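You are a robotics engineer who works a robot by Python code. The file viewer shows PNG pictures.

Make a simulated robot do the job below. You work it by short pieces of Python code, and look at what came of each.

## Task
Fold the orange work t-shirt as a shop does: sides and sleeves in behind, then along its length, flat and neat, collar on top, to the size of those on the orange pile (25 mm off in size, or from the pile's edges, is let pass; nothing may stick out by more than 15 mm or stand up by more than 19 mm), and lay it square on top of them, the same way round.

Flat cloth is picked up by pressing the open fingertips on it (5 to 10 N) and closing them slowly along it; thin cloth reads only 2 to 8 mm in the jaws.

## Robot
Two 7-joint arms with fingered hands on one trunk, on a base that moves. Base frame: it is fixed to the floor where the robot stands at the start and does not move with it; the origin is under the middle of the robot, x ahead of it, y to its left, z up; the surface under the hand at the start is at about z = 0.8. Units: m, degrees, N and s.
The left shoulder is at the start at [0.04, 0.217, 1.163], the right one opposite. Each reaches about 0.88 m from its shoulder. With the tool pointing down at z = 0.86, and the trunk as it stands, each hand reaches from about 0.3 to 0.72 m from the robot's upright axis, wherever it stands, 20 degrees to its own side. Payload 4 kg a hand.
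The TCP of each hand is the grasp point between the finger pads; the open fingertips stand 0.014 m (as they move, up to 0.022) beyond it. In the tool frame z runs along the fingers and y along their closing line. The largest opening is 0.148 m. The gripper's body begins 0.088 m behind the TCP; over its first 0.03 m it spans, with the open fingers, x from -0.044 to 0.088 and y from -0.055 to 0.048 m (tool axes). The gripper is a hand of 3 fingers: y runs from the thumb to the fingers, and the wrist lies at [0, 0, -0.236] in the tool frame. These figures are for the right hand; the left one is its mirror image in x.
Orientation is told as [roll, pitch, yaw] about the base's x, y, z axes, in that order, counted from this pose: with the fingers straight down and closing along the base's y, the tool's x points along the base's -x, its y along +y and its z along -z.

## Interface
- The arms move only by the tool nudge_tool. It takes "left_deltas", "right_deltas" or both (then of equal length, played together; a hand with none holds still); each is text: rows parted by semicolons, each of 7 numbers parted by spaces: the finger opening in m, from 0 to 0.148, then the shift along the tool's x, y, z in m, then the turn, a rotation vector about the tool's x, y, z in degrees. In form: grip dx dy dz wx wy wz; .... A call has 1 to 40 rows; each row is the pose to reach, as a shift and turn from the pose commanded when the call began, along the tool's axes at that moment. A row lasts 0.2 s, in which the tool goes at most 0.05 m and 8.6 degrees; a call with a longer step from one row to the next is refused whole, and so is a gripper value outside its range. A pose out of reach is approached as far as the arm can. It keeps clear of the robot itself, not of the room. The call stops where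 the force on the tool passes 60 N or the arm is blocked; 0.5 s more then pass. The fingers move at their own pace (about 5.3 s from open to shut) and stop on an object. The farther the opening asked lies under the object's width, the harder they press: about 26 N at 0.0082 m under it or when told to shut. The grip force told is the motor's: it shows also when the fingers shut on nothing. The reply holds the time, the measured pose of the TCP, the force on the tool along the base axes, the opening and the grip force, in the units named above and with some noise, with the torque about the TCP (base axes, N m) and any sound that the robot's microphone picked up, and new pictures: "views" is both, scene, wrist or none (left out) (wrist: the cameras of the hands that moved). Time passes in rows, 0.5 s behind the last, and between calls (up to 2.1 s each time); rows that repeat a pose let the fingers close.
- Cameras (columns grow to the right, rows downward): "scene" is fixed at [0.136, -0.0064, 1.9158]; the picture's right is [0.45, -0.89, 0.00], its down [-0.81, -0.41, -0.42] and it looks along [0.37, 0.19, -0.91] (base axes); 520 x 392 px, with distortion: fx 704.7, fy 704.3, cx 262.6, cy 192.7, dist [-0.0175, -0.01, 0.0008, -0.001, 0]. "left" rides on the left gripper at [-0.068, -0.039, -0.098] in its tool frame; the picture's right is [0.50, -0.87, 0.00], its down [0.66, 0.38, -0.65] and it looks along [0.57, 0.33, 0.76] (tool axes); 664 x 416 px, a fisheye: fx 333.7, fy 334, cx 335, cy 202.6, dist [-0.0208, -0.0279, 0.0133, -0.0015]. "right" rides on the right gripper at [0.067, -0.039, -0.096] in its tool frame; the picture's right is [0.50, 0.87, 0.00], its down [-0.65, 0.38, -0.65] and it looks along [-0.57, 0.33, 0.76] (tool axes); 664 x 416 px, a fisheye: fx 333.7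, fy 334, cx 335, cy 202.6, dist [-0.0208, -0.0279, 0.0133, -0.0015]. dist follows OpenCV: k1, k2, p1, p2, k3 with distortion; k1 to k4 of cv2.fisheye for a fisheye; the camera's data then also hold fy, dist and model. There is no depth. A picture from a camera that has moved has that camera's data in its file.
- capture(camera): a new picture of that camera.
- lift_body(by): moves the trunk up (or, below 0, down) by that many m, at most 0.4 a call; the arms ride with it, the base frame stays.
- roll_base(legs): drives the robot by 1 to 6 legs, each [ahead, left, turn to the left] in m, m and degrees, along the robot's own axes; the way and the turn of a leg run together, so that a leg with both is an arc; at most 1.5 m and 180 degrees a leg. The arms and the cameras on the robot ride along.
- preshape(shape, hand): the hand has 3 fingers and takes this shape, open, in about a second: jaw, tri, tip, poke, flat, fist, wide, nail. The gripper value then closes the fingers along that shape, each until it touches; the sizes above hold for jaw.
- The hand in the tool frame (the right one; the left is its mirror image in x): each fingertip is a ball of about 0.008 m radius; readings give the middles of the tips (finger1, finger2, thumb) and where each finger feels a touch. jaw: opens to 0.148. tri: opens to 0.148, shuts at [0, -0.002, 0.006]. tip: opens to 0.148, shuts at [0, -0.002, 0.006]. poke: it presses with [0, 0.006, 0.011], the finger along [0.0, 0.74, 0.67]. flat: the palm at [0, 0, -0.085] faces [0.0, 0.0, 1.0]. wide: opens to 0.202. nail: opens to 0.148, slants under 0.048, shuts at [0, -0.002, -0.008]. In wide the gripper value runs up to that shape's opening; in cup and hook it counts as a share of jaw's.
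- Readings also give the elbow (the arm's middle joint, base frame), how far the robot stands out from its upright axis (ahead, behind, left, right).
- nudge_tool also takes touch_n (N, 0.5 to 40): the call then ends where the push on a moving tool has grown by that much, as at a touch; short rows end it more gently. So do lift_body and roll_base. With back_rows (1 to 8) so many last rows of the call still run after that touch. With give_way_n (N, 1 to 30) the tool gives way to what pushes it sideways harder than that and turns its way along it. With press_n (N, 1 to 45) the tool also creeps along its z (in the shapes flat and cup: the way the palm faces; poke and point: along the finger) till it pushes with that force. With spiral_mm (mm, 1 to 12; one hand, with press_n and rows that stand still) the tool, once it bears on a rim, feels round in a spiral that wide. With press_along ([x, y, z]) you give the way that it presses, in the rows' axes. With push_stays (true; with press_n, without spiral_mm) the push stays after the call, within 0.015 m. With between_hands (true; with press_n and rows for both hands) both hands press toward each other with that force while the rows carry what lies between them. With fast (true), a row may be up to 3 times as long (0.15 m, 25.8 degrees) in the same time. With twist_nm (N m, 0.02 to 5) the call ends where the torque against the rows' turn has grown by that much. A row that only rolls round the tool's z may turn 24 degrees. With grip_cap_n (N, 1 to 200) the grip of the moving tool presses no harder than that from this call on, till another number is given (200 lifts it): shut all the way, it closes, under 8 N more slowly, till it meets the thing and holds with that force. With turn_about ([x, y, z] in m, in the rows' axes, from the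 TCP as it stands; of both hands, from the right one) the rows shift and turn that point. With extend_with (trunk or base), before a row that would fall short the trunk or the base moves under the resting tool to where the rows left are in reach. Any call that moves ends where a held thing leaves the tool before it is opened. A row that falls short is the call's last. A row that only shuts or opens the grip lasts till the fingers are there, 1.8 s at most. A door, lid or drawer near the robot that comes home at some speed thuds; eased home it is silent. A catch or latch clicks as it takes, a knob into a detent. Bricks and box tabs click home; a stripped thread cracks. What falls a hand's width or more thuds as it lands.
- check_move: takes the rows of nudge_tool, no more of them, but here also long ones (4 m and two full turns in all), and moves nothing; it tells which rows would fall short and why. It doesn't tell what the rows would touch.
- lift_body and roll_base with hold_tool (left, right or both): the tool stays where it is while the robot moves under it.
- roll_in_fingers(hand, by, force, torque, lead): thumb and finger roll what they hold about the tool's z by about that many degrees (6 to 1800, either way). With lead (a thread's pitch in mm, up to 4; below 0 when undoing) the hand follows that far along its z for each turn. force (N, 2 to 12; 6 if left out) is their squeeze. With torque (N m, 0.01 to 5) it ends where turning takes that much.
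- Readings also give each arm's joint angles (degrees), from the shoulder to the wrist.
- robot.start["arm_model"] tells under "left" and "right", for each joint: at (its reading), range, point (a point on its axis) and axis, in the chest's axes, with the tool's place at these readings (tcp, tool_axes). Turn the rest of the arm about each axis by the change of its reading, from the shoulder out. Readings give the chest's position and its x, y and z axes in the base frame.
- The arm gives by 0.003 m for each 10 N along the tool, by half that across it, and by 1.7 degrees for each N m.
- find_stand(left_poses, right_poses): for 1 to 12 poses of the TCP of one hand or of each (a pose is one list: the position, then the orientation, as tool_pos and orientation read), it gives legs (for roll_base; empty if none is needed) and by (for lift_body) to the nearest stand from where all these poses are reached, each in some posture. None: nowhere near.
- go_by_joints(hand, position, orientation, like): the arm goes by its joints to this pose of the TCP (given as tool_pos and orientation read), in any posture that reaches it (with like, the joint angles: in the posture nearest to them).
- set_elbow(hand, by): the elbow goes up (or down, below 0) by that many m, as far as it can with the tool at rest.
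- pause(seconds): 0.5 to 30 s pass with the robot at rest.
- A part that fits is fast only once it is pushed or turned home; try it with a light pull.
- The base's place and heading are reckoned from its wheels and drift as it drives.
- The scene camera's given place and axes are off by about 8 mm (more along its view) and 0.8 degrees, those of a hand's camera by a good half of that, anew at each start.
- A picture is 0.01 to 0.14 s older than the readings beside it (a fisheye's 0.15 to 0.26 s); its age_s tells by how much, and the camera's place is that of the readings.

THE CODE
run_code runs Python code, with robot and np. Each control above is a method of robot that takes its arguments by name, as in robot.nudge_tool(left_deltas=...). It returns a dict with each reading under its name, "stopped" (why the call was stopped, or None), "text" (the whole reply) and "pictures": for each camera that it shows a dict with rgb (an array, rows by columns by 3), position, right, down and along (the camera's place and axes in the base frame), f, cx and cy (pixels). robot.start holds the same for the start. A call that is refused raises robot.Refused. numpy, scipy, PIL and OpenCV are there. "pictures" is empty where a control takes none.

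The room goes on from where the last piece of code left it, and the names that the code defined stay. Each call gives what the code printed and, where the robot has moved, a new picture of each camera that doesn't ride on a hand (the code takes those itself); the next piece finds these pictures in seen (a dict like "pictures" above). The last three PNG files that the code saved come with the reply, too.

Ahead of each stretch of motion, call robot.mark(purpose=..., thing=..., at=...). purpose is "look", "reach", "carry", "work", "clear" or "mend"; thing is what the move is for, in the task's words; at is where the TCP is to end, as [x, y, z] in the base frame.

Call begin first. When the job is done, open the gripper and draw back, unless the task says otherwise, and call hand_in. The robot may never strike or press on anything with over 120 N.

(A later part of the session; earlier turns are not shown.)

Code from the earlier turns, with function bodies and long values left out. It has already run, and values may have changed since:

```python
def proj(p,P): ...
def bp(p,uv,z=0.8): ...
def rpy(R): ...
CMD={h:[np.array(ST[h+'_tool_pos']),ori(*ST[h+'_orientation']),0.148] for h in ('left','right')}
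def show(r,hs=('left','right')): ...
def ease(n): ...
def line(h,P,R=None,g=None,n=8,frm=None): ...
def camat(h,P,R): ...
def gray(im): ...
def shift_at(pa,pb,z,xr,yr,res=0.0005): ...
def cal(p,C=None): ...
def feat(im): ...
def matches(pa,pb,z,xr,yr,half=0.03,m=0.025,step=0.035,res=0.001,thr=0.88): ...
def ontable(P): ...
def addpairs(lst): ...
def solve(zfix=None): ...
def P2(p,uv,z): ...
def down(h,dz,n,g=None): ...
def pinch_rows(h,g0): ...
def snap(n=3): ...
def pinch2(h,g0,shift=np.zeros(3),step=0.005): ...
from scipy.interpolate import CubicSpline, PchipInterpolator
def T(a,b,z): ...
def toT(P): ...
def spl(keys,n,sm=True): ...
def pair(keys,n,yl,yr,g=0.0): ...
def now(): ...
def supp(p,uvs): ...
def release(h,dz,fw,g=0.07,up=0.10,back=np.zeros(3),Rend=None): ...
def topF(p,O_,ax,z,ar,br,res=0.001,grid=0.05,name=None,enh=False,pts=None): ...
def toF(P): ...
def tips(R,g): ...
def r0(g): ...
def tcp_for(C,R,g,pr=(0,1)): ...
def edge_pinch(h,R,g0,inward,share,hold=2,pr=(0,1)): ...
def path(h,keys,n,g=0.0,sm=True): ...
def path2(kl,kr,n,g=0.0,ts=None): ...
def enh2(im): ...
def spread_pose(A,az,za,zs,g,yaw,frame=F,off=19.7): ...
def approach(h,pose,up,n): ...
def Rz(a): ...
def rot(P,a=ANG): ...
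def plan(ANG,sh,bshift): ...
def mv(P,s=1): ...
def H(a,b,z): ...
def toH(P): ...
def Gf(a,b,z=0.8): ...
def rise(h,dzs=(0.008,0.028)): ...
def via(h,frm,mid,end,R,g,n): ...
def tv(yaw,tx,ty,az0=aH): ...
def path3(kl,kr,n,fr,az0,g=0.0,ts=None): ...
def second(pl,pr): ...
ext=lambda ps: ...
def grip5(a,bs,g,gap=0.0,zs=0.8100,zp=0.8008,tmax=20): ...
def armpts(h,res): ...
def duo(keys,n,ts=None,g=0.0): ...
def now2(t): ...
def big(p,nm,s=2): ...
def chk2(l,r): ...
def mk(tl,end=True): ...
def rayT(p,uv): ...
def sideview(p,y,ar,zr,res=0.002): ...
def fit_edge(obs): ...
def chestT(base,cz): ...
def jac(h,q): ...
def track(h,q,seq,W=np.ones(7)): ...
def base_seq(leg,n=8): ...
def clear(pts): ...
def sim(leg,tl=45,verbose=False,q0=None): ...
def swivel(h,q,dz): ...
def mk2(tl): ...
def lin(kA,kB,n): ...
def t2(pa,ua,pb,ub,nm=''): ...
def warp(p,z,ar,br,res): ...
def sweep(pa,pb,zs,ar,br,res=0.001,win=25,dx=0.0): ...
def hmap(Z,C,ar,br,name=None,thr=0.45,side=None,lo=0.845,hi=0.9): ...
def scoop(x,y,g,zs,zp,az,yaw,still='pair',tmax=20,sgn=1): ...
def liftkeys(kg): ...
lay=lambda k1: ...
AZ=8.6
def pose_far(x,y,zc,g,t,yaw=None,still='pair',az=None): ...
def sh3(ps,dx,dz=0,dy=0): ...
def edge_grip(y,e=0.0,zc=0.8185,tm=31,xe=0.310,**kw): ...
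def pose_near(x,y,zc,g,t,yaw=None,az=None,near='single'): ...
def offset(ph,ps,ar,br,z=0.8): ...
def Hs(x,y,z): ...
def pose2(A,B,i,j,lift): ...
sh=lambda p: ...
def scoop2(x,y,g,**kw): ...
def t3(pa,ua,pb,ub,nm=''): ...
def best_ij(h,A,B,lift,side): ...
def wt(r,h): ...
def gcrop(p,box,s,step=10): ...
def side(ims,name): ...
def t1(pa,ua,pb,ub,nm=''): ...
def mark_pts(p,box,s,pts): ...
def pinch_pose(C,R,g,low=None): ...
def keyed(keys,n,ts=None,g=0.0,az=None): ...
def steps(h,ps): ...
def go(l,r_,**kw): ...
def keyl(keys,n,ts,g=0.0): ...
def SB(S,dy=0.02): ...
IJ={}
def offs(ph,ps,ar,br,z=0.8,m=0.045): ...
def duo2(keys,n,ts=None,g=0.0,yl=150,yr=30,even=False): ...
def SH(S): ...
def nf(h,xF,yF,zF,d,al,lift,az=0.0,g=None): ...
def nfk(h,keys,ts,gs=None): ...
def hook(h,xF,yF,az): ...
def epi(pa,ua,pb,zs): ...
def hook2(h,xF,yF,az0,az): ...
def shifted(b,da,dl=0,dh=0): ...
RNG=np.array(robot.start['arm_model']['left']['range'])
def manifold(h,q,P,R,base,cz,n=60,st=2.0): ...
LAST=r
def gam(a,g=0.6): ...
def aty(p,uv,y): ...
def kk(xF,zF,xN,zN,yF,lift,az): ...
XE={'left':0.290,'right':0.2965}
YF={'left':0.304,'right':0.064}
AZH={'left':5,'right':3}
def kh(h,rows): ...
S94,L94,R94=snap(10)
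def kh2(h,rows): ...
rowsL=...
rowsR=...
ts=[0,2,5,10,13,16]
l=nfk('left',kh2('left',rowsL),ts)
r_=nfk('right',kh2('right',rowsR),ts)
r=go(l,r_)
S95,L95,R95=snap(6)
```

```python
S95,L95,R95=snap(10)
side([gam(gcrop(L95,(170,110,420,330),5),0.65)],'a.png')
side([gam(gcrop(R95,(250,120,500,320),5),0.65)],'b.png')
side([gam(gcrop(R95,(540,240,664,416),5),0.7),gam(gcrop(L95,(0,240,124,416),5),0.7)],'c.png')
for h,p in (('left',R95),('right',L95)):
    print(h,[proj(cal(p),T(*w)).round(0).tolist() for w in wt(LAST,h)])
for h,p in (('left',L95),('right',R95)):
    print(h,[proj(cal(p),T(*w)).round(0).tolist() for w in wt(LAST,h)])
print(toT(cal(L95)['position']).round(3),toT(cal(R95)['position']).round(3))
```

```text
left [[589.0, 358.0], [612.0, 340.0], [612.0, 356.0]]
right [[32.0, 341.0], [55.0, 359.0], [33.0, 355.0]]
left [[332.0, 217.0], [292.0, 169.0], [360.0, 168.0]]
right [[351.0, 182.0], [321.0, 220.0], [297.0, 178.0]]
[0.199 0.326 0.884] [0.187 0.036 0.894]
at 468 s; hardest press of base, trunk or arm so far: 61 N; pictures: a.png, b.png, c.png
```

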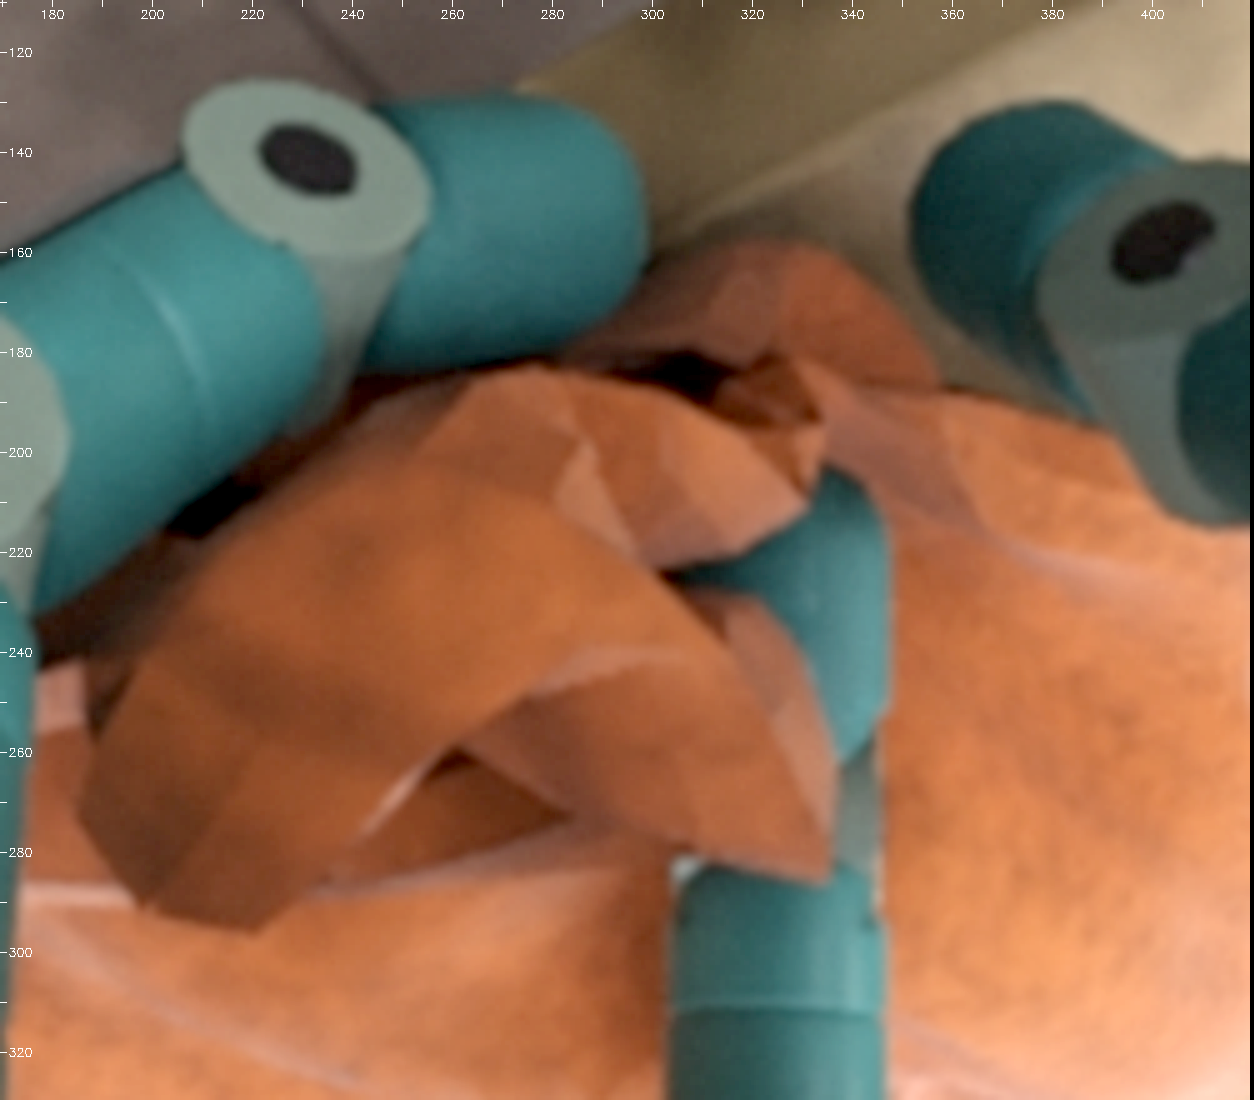

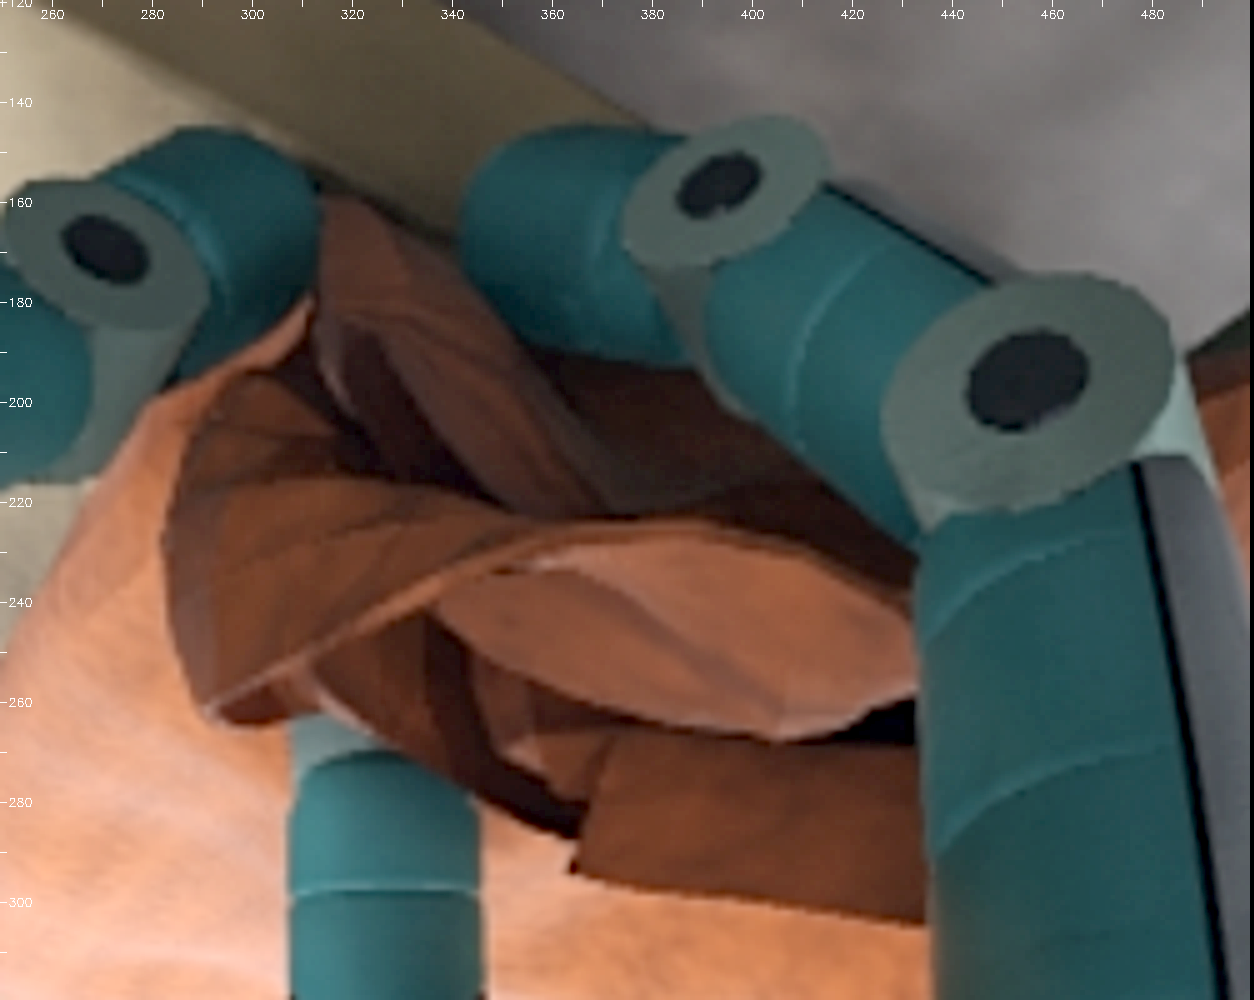

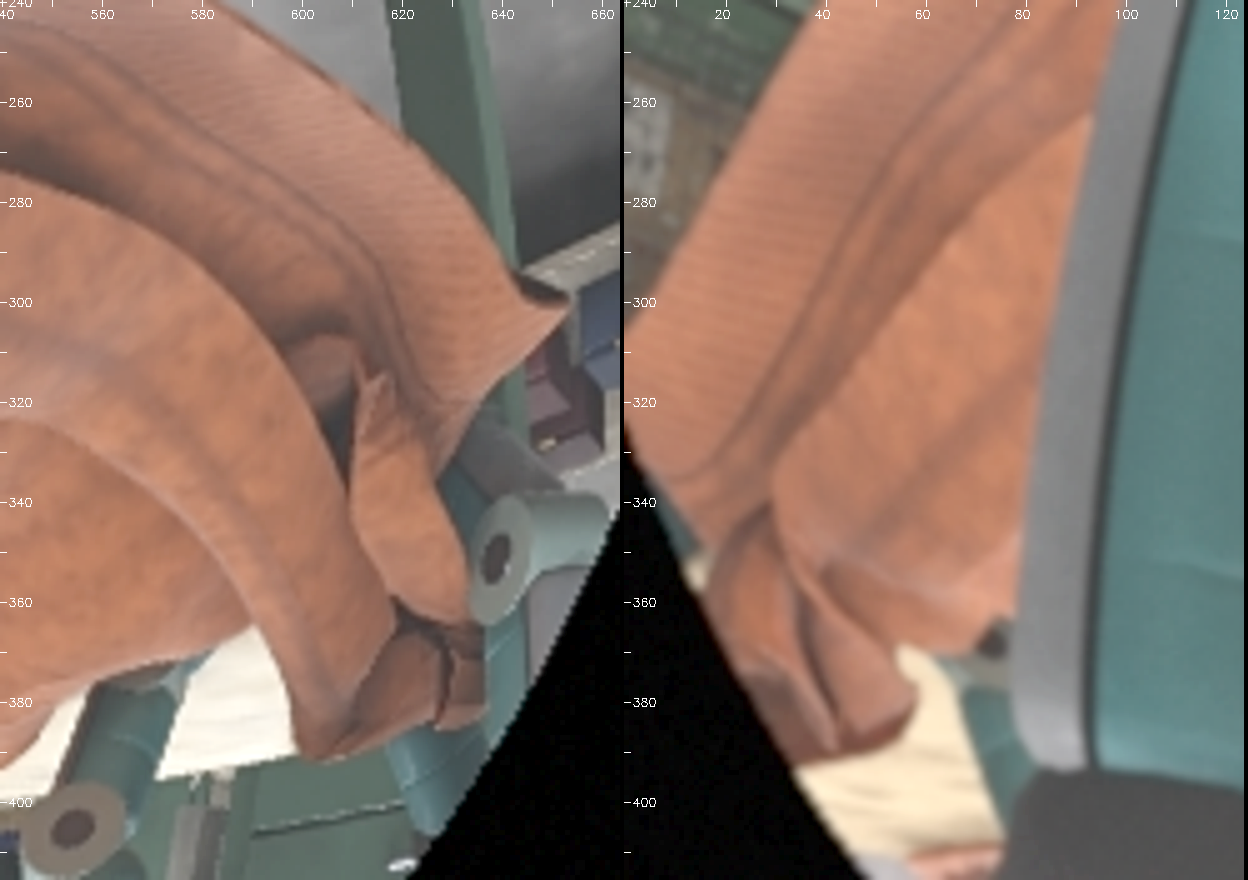

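```python
side([gam(gcrop(L95,(0,110,200,300),5),0.65)],'a.png')
side([gcrop(S95,(70,270,210,392),7)],'c.png')
for uv,ys in [((653,300),(0.25,0.255,0.262)),((633,322),(0.262,0.268,0.275)),((626,335),(0.275,0.285,0.295))]:
    print('L side',uv,[(aty(R95,uv,y).tolist(),proj(cal(L95),T(*aty(R95,uv,y))).round(0).tolist()) for y in ys])
for u in [(325,158),(300,165),(290,175),(355,186),(305,180),(280,182)]:
    print(u,[toT(bp(cal(L95),np.array(u,float),z)[0]).round(3).tolist() for z in (0.80,0.805,0.81,0.815)])
h='left'; print([ (toT(CMD[h][0]+t).round(4).tolist(), proj(cal(L95),CMD[h][0]+t).round(0).tolist()) for t in tips(CMD[h][1],CMD[h][2])])
```

```text
L side (653, 300) [([0.2292, 0.25, 0.8079], [69.0, 170.0]), ([0.2302, 0.255, 0.8059], [80.0, 159.0]), ([0.2315, 0.262, 0.8031], [97.0, 143.0])]
L side (633, 322) [([0.2492, 0.262, 0.813], [132.0, 195.0]), ([0.2508, 0.268, 0.8109], [148.0, 183.0]), ([0.2528, 0.275, 0.8084], [168.0, 169.0])]
L side (626, 335) [([0.2591, 0.275, 0.8164], [181.0, 199.0]), ([0.2621, 0.285, 0.8131], [211.0, 180.0]), ([0.2651, 0.295, 0.8099], [241.0, 162.0])]
(325, 158) [[0.293, 0.316, 0.8], [0.288, 0.317, 0.805], [0.282, 0.317, 0.81], [0.276, 0.318, 0.815]]
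(300, 165) [[0.29, 0.307, 0.8], [0.285, 0.308, 0.805], [0.279, 0.309, 0.81], [0.274, 0.31, 0.815]]
(290, 175) [[0.292, 0.301, 0.8], [0.287, 0.303, 0.805], [0.281, 0.304, 0.81], [0.276, 0.306, 0.815]]
(355, 186) [[0.319, 0.321, 0.8], [0.312, 0.321, 0.805], [0.304, 0.321, 0.81], [0.297, 0.322, 0.815]]
(305, 180) [[0.299, 0.305, 0.8], [0.293, 0.306, 0.805], [0.287, 0.307, 0.81], [0.281, 0.309, 0.815]]
(280, 182) [[0.293, 0.296, 0.8], [0.287, 0.298, 0.805], [0.282, 0.3, 0.81], [0.276, 0.302, 0.815]]
[([0.31, 0.304, 0.8155], [325.0, 223.0]), ([0.277, 0.3012, 0.804], [273.0, 160.0]), ([0.2891, 0.3321, 0.8152], [376.0, 160.0])]
at 468 s; hardest press of base, trunk or arm so far: 61 N; pictures: a.png, c.png
```

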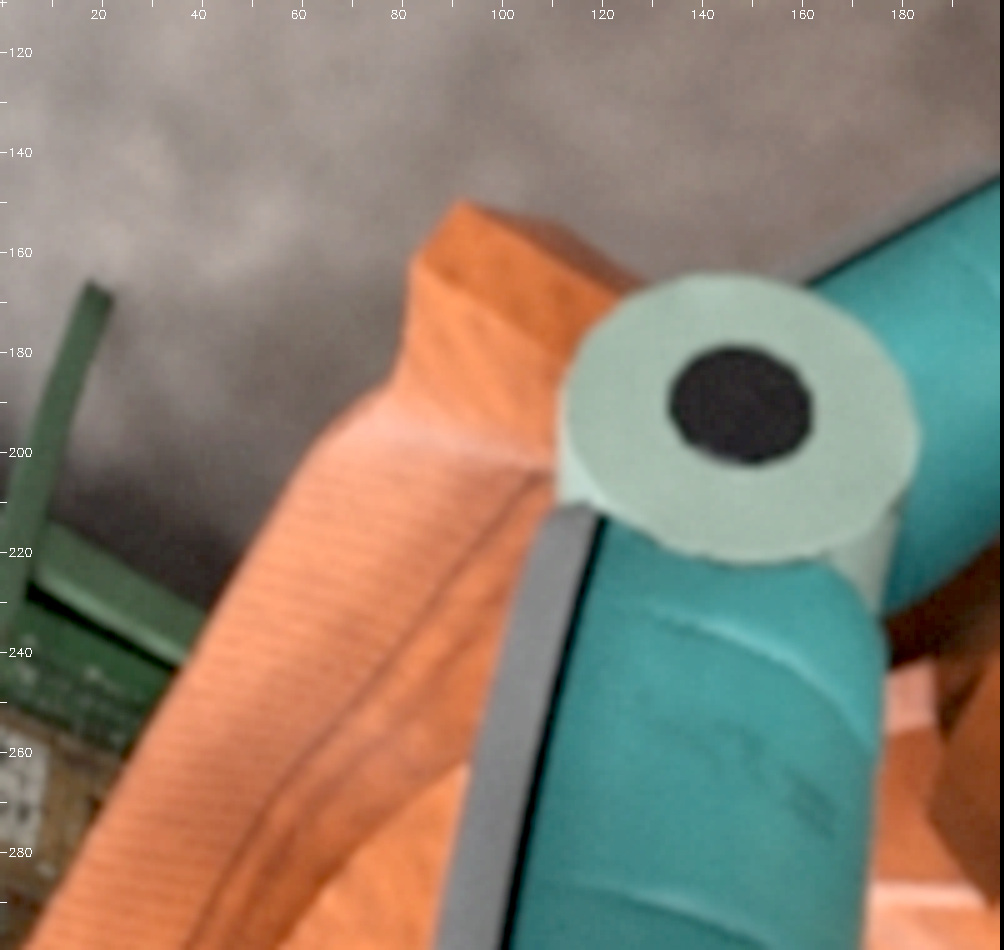

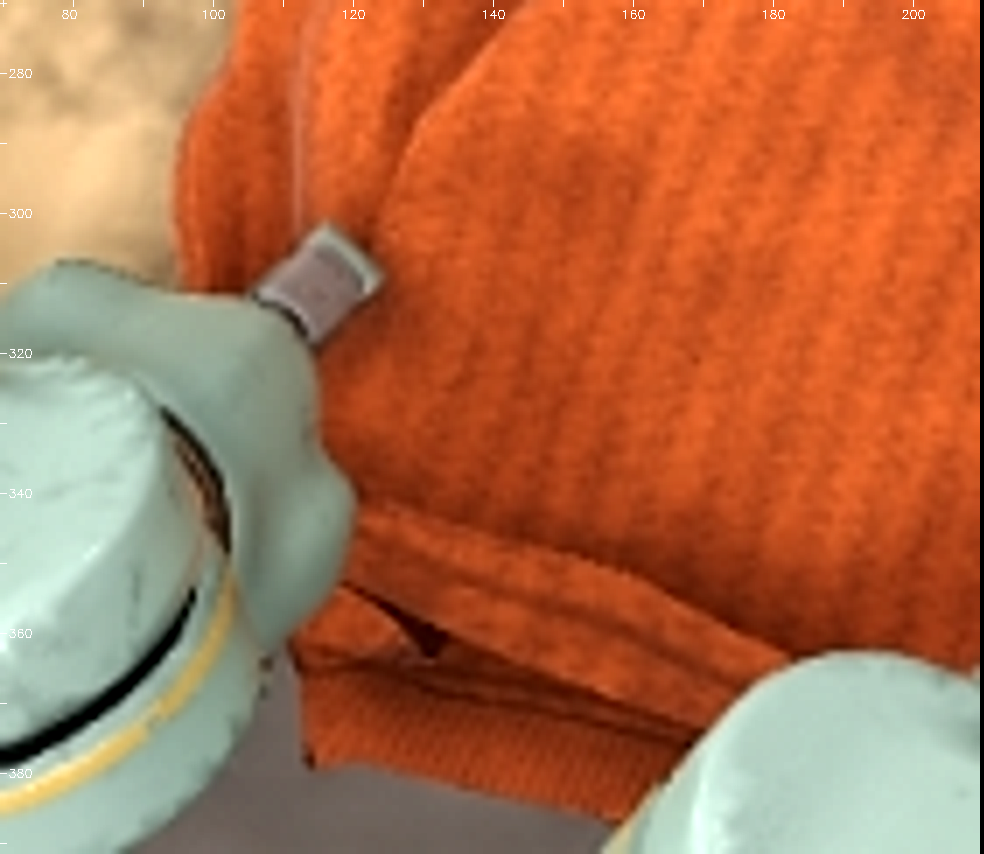

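```python
xe=XE['left']
kl=[kk(xe+0.020,0.8155,xe-0.013,0.804,0.304,11,5),kk(xe+0.020,0.820,xe-0.0145,0.7965,0.3035,15,5),kk(xe+0.020,0.821,xe-0.0135,0.794,0.299,18,8),kk(xe+0.020,0.820,xe-0.0125,0.795,0.2945,19,9),kk(xe+0.020,0.8165,xe-0.012,0.807,0.2945,17,8)]
l=nfk('left',kl,[0,3,5,7,10])
xe=XE['right']
kr=[kk(xe+0.020,0.8158,xe-0.013,0.804,0.064,11,0),kk(xe+0.0195,0.819,xe-0.006,0.811,0.064,10,0),kk(xe+0.019,0.8205,xe-0.002,0.815,0.064,8,0)]
r_=nfk('right',kr,[0,3,6],gs=[0.018,0.013,0.008,0.003,0,0]); r_+=[r_[-1]]*4
for h,ps in (('left',l),('right',r_)):
    for P,R,g in ps:
        t=[toT(P+x).round(4) for x in tips(R,max(g,0.008))]
        i,j=IJ[h]; print(h,round(g,3),'N',t[i],'F',t[j],'3rd',t[2])
print(steps('left',l),steps('right',r_)); print(chk2(l,r_))
robot.mark(purpose='reach',thing='orange work t-shirt',at=list(map(float,l[-1][0])))
r=go(l,r_)
for h in ('left','right'): print(h,wt(r,h))
snap(3); S96,L96,R96=snap(6)
side([gam(gcrop(L96,(170,110,420,330),5),0.65)],'a.png')
side([gam(gcrop(R96,(250,120,500,320),5),0.65)],'b.png')
side([gam(gcrop(R96,(540,240,664,416),5),0.7),gam(gcrop(L96,(0,240,124,416),5),0.7)],'c.png')
```

```text
left 0.027 N [0.2758 0.301  0.8012] F [0.31   0.3039 0.8174] 3rd [0.2872 0.3343 0.8156]
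left 0.03 N [0.2753 0.3008 0.7986] F [0.31   0.3038 0.819 ] 3rd [0.2856 0.3358 0.8159]
left 0.032 N [0.2755 0.3005 0.7965] F [0.31   0.3035 0.82  ] 3rd [0.2845 0.3365 0.816 ]
left 0.033 N [0.2761 0.298  0.7948] F [0.31   0.3017 0.8207] 3rd [0.2828 0.3345 0.8162]
left 0.033 N [0.2765 0.2944 0.794 ] F [0.31  0.299 0.821] 3rd [0.2812 0.331  0.8166]
left 0.032 N [0.2769 0.2912 0.7943] F [0.31   0.2962 0.8207] 3rd [0.281  0.3272 0.8168]
left 0.031 N [0.2775 0.2894 0.795 ] F [0.31   0.2945 0.82  ] 3rd [0.2815 0.3243 0.8168]
left 0.029 N [0.2775 0.2895 0.7972] F [0.31   0.2945 0.8191] 3rd [0.2827 0.323  0.8174]
left 0.026 N [0.2773 0.2896 0.8016] F [0.31   0.2945 0.818 ] 3rd [0.2848 0.3214 0.8187]
left 0.022 N [0.278  0.2901 0.807 ] F [0.31   0.2945 0.8165] 3rd [0.2878 0.3196 0.8199]
right 0.018 N [0.2869 0.0636 0.8071] F [0.3155 0.0635 0.8169] 3rd [0.2996 0.0379 0.8166]
right 0.013 N [0.29   0.0631 0.8097] F [0.3146 0.0631 0.8178] 3rd [0.301  0.0411 0.8176]
right 0.008 N [0.2929 0.0626 0.812 ] F [0.3135 0.0625 0.8185] 3rd [0.3022 0.0441 0.8183]
right 0.003 N [0.2936 0.0631 0.8132] F [0.3143 0.0631 0.8193] 3rd [0.303  0.0447 0.8192]
right 0 N [0.2941 0.0636 0.8142] F [0.315  0.0636 0.82  ] 3rd [0.3037 0.0451 0.8199]
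right 0 N [0.2945 0.064  0.815 ] F [0.3154 0.064  0.8205] 3rd [0.3043 0.0455 0.8203]
right 0 N [0.2945 0.064  0.815 ] F [0.3154 0.064  0.8205] 3rd [0.3043 0.0455 0.8203]
right 0 N [0.2945 0.064  0.815 ] F [0.3154 0.064  0.8205] 3rd [0.3043 0.0455 0.8203]
right 0 N [0.2945 0.064  0.815 ] F [0.3154 0.064  0.8205] 3rd [0.3043 0.0455 0.8203]
right 0 N [0.2945 0.064  0.815 ] F [0.3154 0.064  0.8205] 3rd [0.3043 0.0455 0.8203]
(np.float64(0.0036), np.float64(10.01)) (np.float64(0.0025), np.float64(1.25))
every row is in reach
Traceback (most recent call last):
  File "code188", line 13, in <module>
    r=go(l,r_)
  File "code138", line 6, in go
    if ps is not None: d,a=steps(h,ps); assert kw.get('fast') or (d<=0.05 and a<=8.55),(h,d,a)
                                               ^^^^^^^^^^^^^^^^^^^^^^^^^^^^^^^^^^^^^^^
AssertionError: ('left', np.float64(0.0036), np.float64(10.01))
at 468 s; hardest press of base, trunk or arm so far: 61 N; pictures: scene
```

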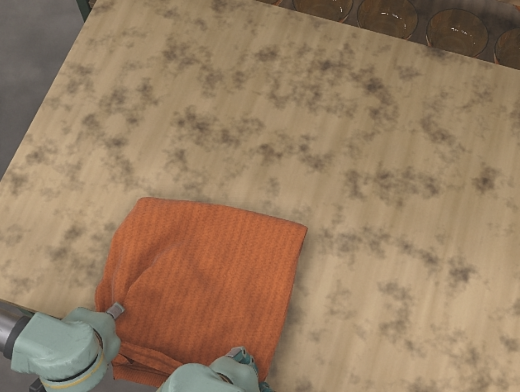

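```python
l=nfk('left',kl,[0,3,5,7,12]); r_=r_+[r_[-1]]*2
print(steps('left',l),steps('right',r_))
robot.mark(purpose='reach',thing='orange work t-shirt',at=list(map(float,l[-1][0])))
r=go(l,r_)
for h in ('left','right'): print(h,wt(r,h))
snap(8); S96,L96,R96=snap(6)
side([gam(gcrop(L96,(170,110,420,330),5),0.65)],'a.png')
side([gam(gcrop(R96,(250,120,500,320),5),0.65)],'b.png')
side([gam(gcrop(R96,(540,240,664,416),5),0.7),gam(gcrop(L96,(0,240,124,416),5),0.7)],'c.png')
```

```text
(np.float64(0.0036), np.float64(6.36)) (np.float64(0.0025), np.float64(1.25))
t 470.7 stopped None
left [0.242, 0.3402, 0.819] [-16.9, 16.6, -163.5] F [-0.3, 0.9, 0.7] gap 0.0207 gf 0.1 q [111.7, 19.6, -100.0, 112.2, -128.8, 123.3, 146.2]
   tips [[-0.017, 0.0097, 0.0058], [0.0172, 0.0091, 0.0066], [-0.0006, -0.0191, 0.0062]] elbow [0.119, 0.522, 1.075]
right [0.2906, 0.1035, 0.8231] [-8.3, -14.6, 8.9] F [0.3, -1.3, 1.0] gap 0.012 gf 26.1 q [113.0, 28.9, -99.7, 115.1, -122.0, 109.7, 140.3]
   tips [[0.009, 0.0049, 0.0039], [-0.0098, 0.004, 0.0037], [-0.0003, -0.0088, 0.0042]] elbow [0.207, -0.151, 1.074]
base [-0.1969, 0.1575, 9.2] chest [-0.1927, 0.1562, 0.9479]
   left joints allow a turn about the tool's z of [330.0, -50.0]
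   right joints allow a turn about the tool's z of [60.0, -320.0]
   hardest press of base, trunk or arm so far 61 N
   stops so far 1
left [array([0.3105, 0.2955, 0.8153]), array([0.2779, 0.2903, 0.8061]), array([0.2875, 0.3195, 0.8185])]
right [array([0.2953, 0.0626, 0.8164]), array([0.3135, 0.0618, 0.8215]), array([0.304 , 0.049 , 0.8204])]
at 471 s; hardest press of base, trunk or arm so far: 61 N; pictures: scene, a.png, b.png, c.png
```

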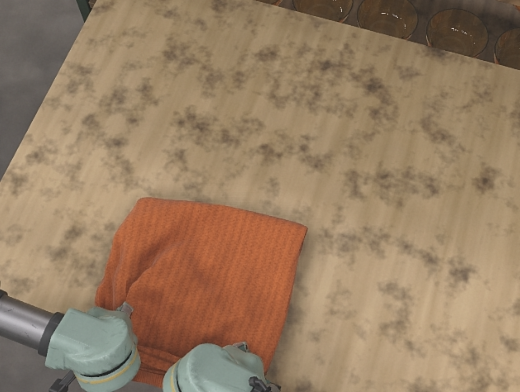

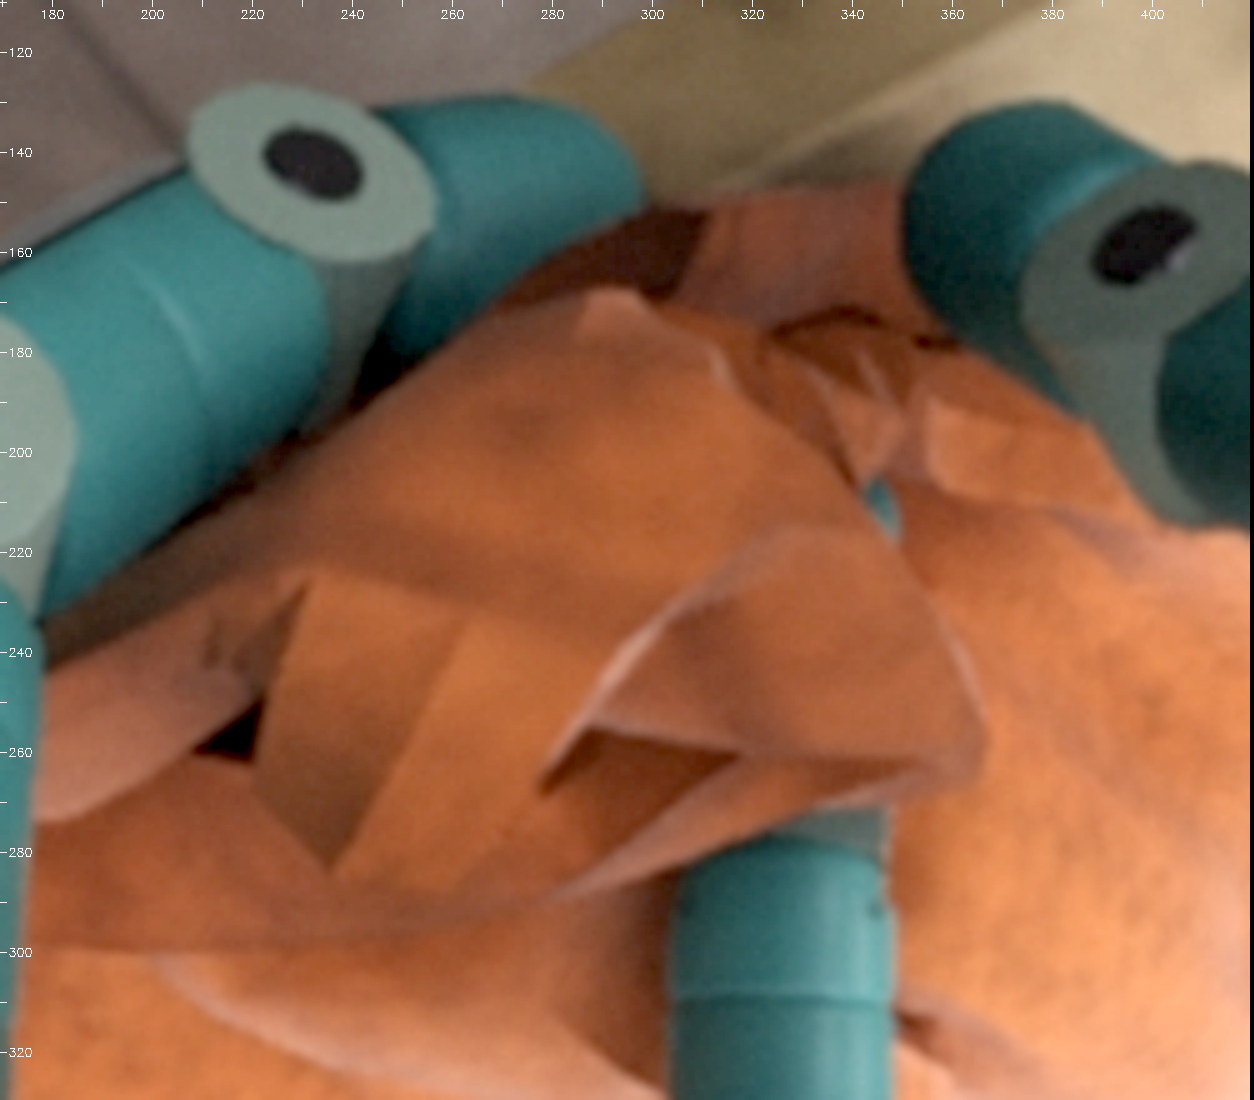

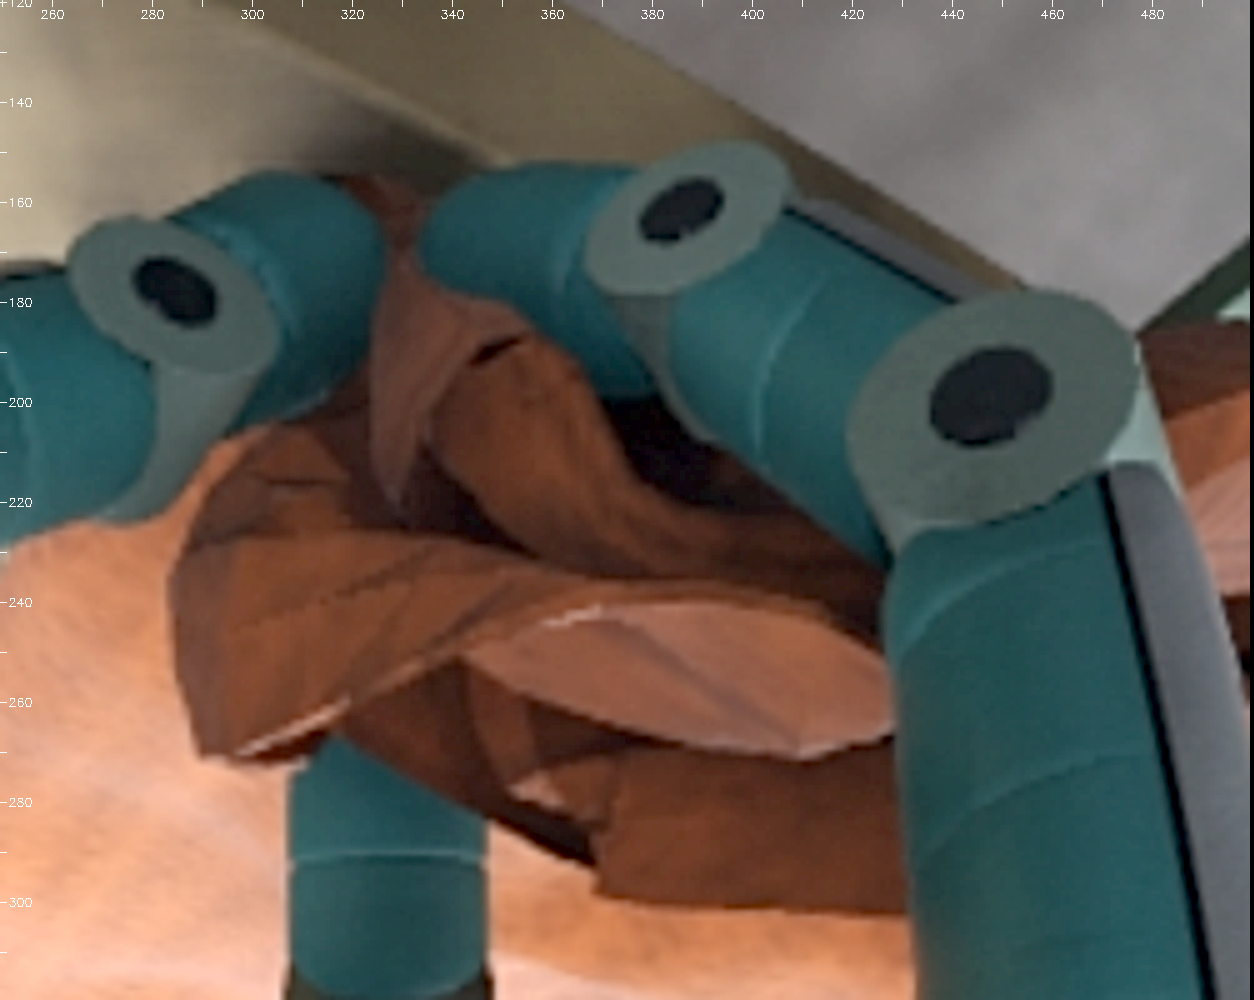

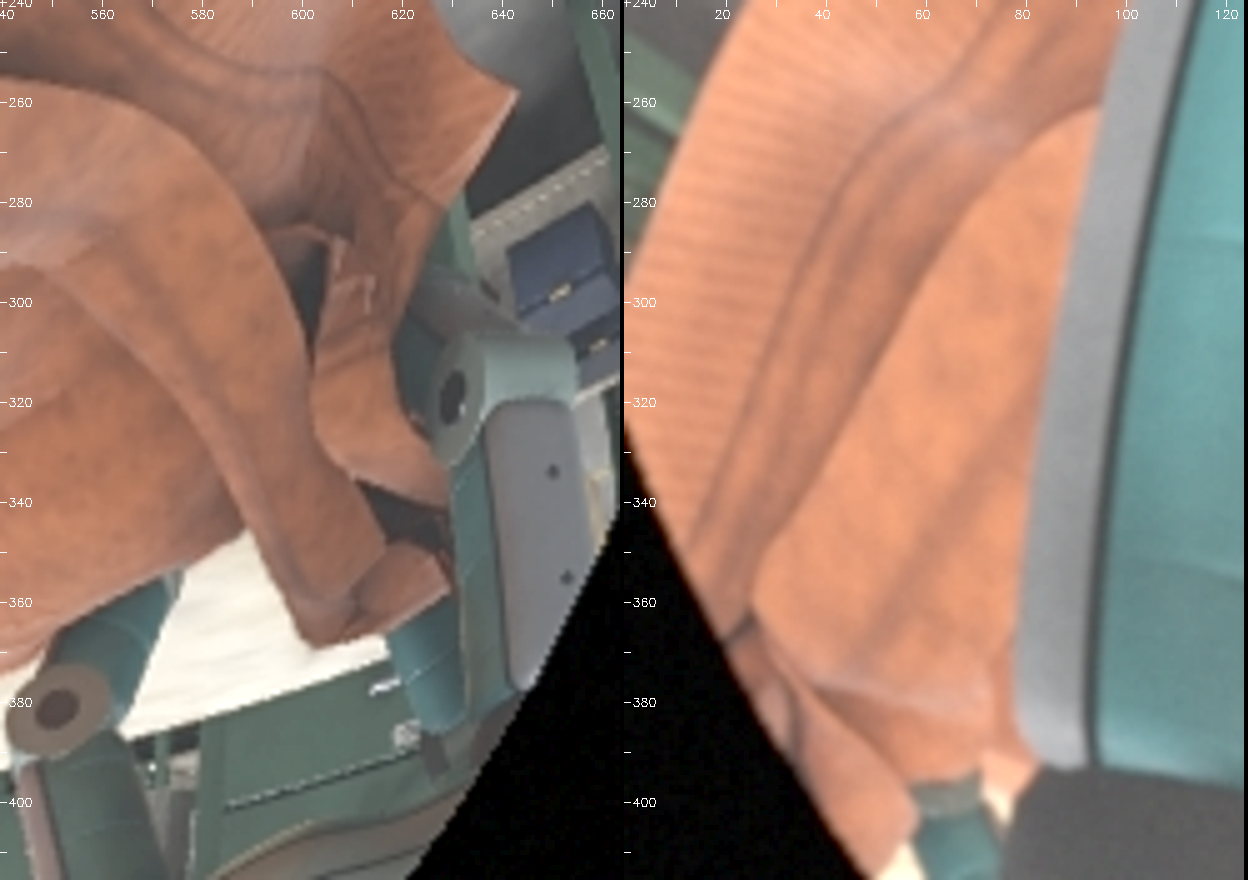

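```python
xe=XE['left']
kl=[kk(xe+0.020,0.8165,xe-0.012,0.807,0.2945,17,8),kk(xe+0.0195,0.8185,xe-0.006,0.812,0.2945,17,8),kk(xe+0.019,0.8205,xe-0.002,0.815,0.2945,15,8)]
l=nfk('left',kl,[0,3,6],gs=[0.017,0.012,0.007,0.002,0,0]); l+=[l[-1]]*4
robot.mark(purpose='reach',thing='orange work t-shirt',at=list(map(float,l[-1][0])))
r=go(l,None)
print(wt(r,'left'))
if r['left_gripper_force']>15:
    def hold(h,x,y,z,t,lift,az): 
        P,R,g=nf(h,0,0,0,0.021,t,lift,az); tp=tips(R,0.007); i,j=IJ[h]
        return (T(x,y,z)-(tp[i]+tp[j])/2,R,0.0)
    el=hold('left',0.318,0.294,0.875,12,8,3); er=hold('right',0.320,0.062,0.875,12,6,0)
    l=line('left',el[0],el[1],0.0,6); r_=line('right',er[0],er[1],0.0,6)
    robot.mark(purpose='carry',thing='orange work t-shirt',at=list(map(float,el[0])))
    r=go(l,r_)
    for h in ('left','right'): print(h,wt(r,h))
S97,L97,R97=snap(6)
big(L97,'b'); big(R97,'c')
```

```text
t 473.6 stopped None
left [0.2477, 0.3382, 0.8237] [-15.1, 14.9, -163.7] F [0.6, 1.1, -0.1] gap 0.0174 gf 25.8 q [111.5, 20.4, -98.7, 110.2, -127.2, 122.3, 143.8]
   tips [[-0.01, 0.0046, 0.0028], [0.0104, 0.0037, 0.0022], [0.0, -0.0102, 0.0021]] elbow [0.118, 0.527, 1.074]
right [0.2909, 0.1032, 0.823] [-8.3, -14.6, 8.9] F [0.1, -1.0, 1.3] gap 0.012 gf 26.0 q [113.0, 28.9, -99.7, 115.1, -122.0, 109.7, 140.3]
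   tips [[0.009, 0.0049, 0.0039], [-0.0098, 0.004, 0.0037], [-0.0003, -0.0088, 0.0042]] elbow [0.207, -0.151, 1.074]
base [-0.1969, 0.1575, 9.2] chest [-0.1926, 0.1563, 0.9479]
   left_mean force [0.62, 1.02, -0.08]
   right_mean force [0.18, -1.19, 1.17]
   left joints allow a turn about the tool's z of [320.0, -50.0]
   hardest press of base, trunk or arm so far 61 N
   stops so far 1
[array([0.3072, 0.2953, 0.8234]), array([0.2879, 0.292 , 0.8174]), array([0.2945, 0.3071, 0.8243])]
t 475.5 stopped None
left [0.2674, 0.3436, 0.8797] [-8.0, 12.1, -168.5] F [0.2, 0.7, -1.1] gap 0.0174 gf 26.1 q [115.2, 24.8, -94.0, 103.7, -120.6, 119.8, 129.7]
   tips [[-0.01, 0.0046, 0.0028], [0.0088, 0.0025, 0.0019], [0.0002, -0.0088, 0.002]] elbow [0.096, 0.55, 1.093]
right [0.3065, 0.1041, 0.8795] [-6.3, -12.1, 8.5] F [0.6, -1.0, -0.2] gap 0.012 gf 25.8 q [118.1, 28.8, -97.9, 105.9, -115.4, 112.9, 129.3]
   tips [[0.009, 0.0049, 0.0039], [-0.0098, 0.004, 0.0037], [-0.0003, -0.0088, 0.0042]] elbow [0.194, -0.152, 1.102]
base [-0.1969, 0.1575, 9.2] chest [-0.1924, 0.1565, 0.9479]
   left joints allow a turn about the tool's z of [300.0, -70.0]
   right joints allow a turn about the tool's z of [70.0, -300.0]
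   hardest press of base, trunk or arm so far 61 N
   stops so far 1
left [array([0.3255, 0.2974, 0.8794]), array([0.3074, 0.2946, 0.8743]), array([0.3162, 0.3082, 0.879 ])]
right [array([0.3109, 0.061 , 0.8733]), array([0.3292, 0.0601, 0.8775]), array([0.3197, 0.0473, 0.8764])]
at 477 s; hardest press of base, trunk or arm so far: 61 N; pictures: scene, b.png, c.png
```

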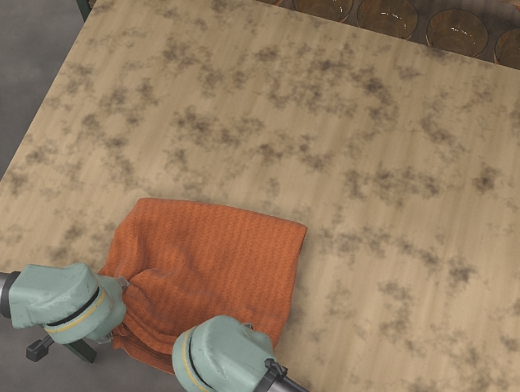

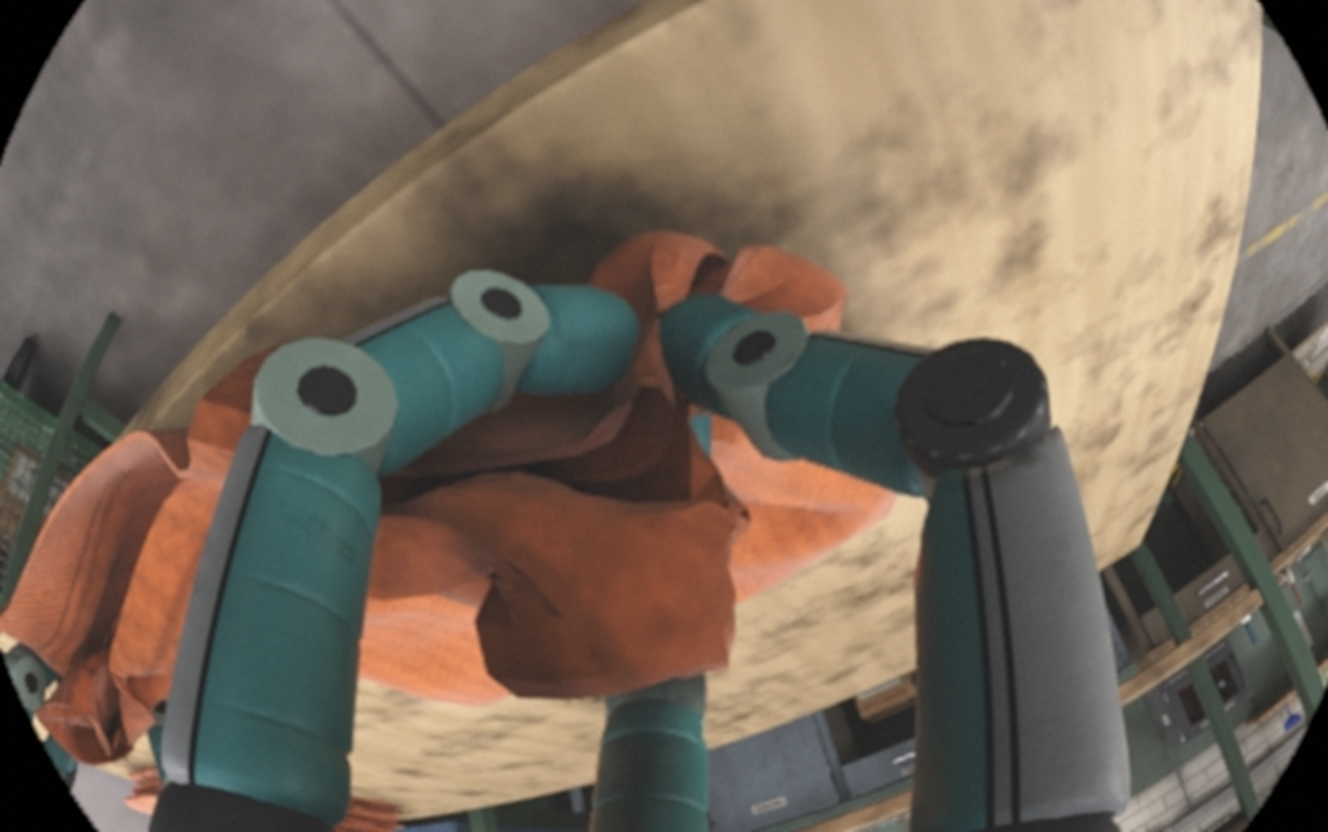

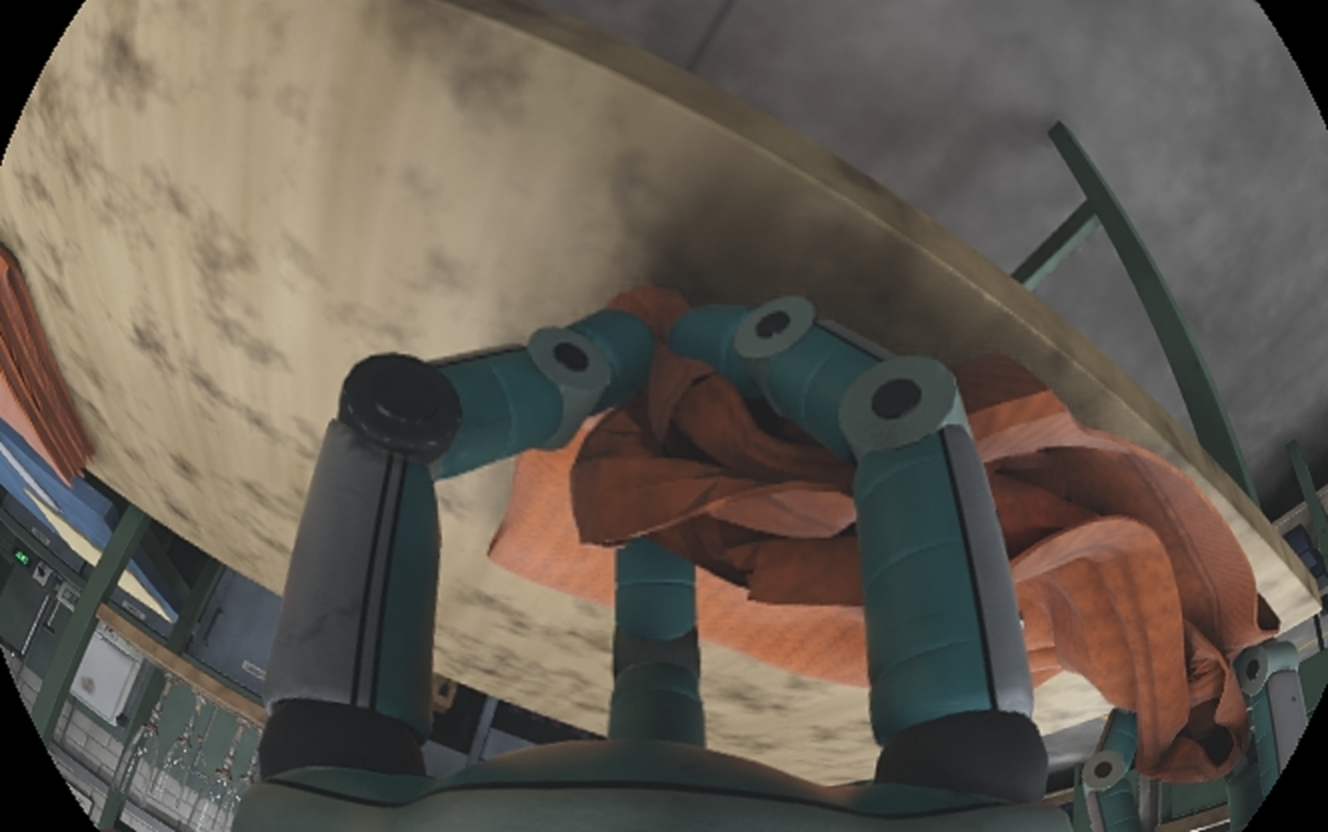

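```python
def baseT(x,y,hd):
    P=T(x,y,0); return np.array([P[0],P[1],AZ+hd])
def hpose(h,x,y,z,t,lift=0,az=0,g=0.0):
    "pose with the pinch point between near and far tips at T(x,y,z)"
    P,R,_=nf(h,0,0,0,0.021,t,lift,az); tp=tips(R,0.005); i,j=IJ[h]
    return (T(x,y,z)-(tp[i]+tp[j])/2,R,g)
yc=-0.526
def plan(yb,hd,cz,tend,xb=0.08,xend=0.885):
    bb=baseT(xb,yb,hd); out={}
    for h,sg in (('left',1),('right',-1)):
        keys=np.array([[0.57,1.20,10],[0.60,1.14,12],[0.68,1.06,20],[0.78,0.97,tend-8],[xend-0.02,0.905,tend-2],[xend,0.885,tend]])
        K=PchipInterpolator(np.arange(6),keys)(np.linspace(0,5,26))
        ps=[hpose(h,x,yc+sg*0.12,z,t) for x,z,t in K]
        # come from the present posture
        b_now=np.array(LAST['robot x, y, heading']); q=LAST[h+'_joint angles']
        c0,R0b=chestT(b_now,LAST['chest position'][2]); c1,R1b=chestT(bb,cz)
        P0=c1+R1b@R0b.T@(CMD[h][0]-c0); R0_=R1b@R0b.T@CMD[h][1]
        pre=line(h,ps[0][0],ps[0][1],n=10,frm=(P0,R0_,0))
        tr=track(h,q,[(P,R,bb,cz) for P,R,g in pre+ps])
        Q=np.array([t[0] for t in tr]); out[h]=(Q[-1,3].round(),round(max(t[2] for t in tr),4),round(float(np.minimum((Q-RNG[:,0]).min(),(RNG[:,1]-Q).min())),0),round(min(clear(t[1]) for t in tr[9:]),3))
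    return out
for yb,hd in [(-0.40,-6),(-0.43,-4),(-0.46,-3),(-0.46,0),(-0.49,0)]:
    for cz_ in (1.05,1.10,1.15):
        print(yb,hd,cz_,plan(yb,hd,cz_,45))
```

```text
-0.4 -6 1.05 {'left': (np.float64(50.0), np.float64(0.0), 20.0, np.float64(0.45)), 'right': (np.float64(45.0), np.float64(0.0), 30.0, np.float64(0.042))}
-0.4 -6 1.1 {'left': (np.float64(49.0), np.float64(0.0), 17.0, np.float64(0.45)), 'right': (np.float64(44.0), np.float64(0.0), 33.0, np.float64(0.033))}
-0.4 -6 1.15 {'left': (np.float64(46.0), np.float64(0.0), 14.0, np.float64(0.45)), 'right': (np.float64(40.0), np.float64(0.0), 30.0, np.float64(0.03))}
-0.43 -4 1.05 {'left': (np.float64(51.0), np.float64(0.0), 21.0, np.float64(0.45)), 'right': (np.float64(50.0), np.float64(0.0), 30.0, np.float64(0.024))}
-0.43 -4 1.1 {'left': (np.float64(50.0), np.float64(0.0), 17.0, np.float64(0.45)), 'right': (np.float64(49.0), np.float64(0.0), 31.0, np.float64(0.015))}
-0.43 -4 1.15 {'left': (np.float64(47.0), np.float64(0.0), 15.0, np.float64(0.45)), 'right': (np.float64(46.0), np.float64(0.0), 27.0, np.float64(0.012))}
-0.46 -3 1.05 {'left': (np.float64(54.0), np.float64(0.0), 21.0, np.float64(0.45)), 'right': (np.float64(52.0), np.float64(0.0), 30.0, np.float64(0.01))}
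-0.46 -3 1.1 {'left': (np.float64(53.0), np.float64(0.0), 18.0, np.float64(0.45)), 'right': (np.float64(51.0), np.float64(0.0), 29.0, np.float64(0.002))}
-0.46 -3 1.15 {'left': (np.float64(50.0), np.float64(0.0), 15.0, np.float64(0.45)), 'right': (np.float64(48.0), np.float64(0.0), 25.0, np.float64(0.005))}
-0.46 0 1.05 {'left': (np.float64(47.0), np.float64(0.0), 23.0, np.float64(0.45)), 'right': (np.float64(57.0), np.float64(0.0), 28.0, np.float64(0.003))}
-0.46 0 1.1 {'left': (np.float64(46.0), np.float64(0.0), 20.0, np.float64(0.45)), 'right': (np.float64(56.0), np.float64(0.0), 27.0, np.float64(0.0))}
-0.46 0 1.15 {'left': (np.float64(43.0), np.float64(0.0), 17.0, np.float64(0.45)), 'right': (np.float64(54.0), np.float64(0.0), 24.0, np.float64(0.0))}
-0.49 0 1.05 {'left': (np.float64(51.0), np.float64(0.0), 23.0, np.float64(0.45)), 'right': (np.float64(56.0), np.float64(0.0), 29.0, np.float64(0.0))}
-0.49 0 1.1 {'left': (np.float64(50.0), np.float64(0.0), 20.0, np.float64(0.45)), 'right': (np.float64(55.0), np.float64(0.0), 26.0, np.float64(0.0))}
-0.49 0 1.15 {'left': (np.float64(47.0), np.float64(0.0), 17.0, np.float64(0.45)), 'right': (np.float64(53.0), np.float64(0.0), 23.0, np.float64(0.0))}
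at 477 s; hardest press of base, trunk or arm so far: 61 N; pictures: none, as the robot has not moved
```

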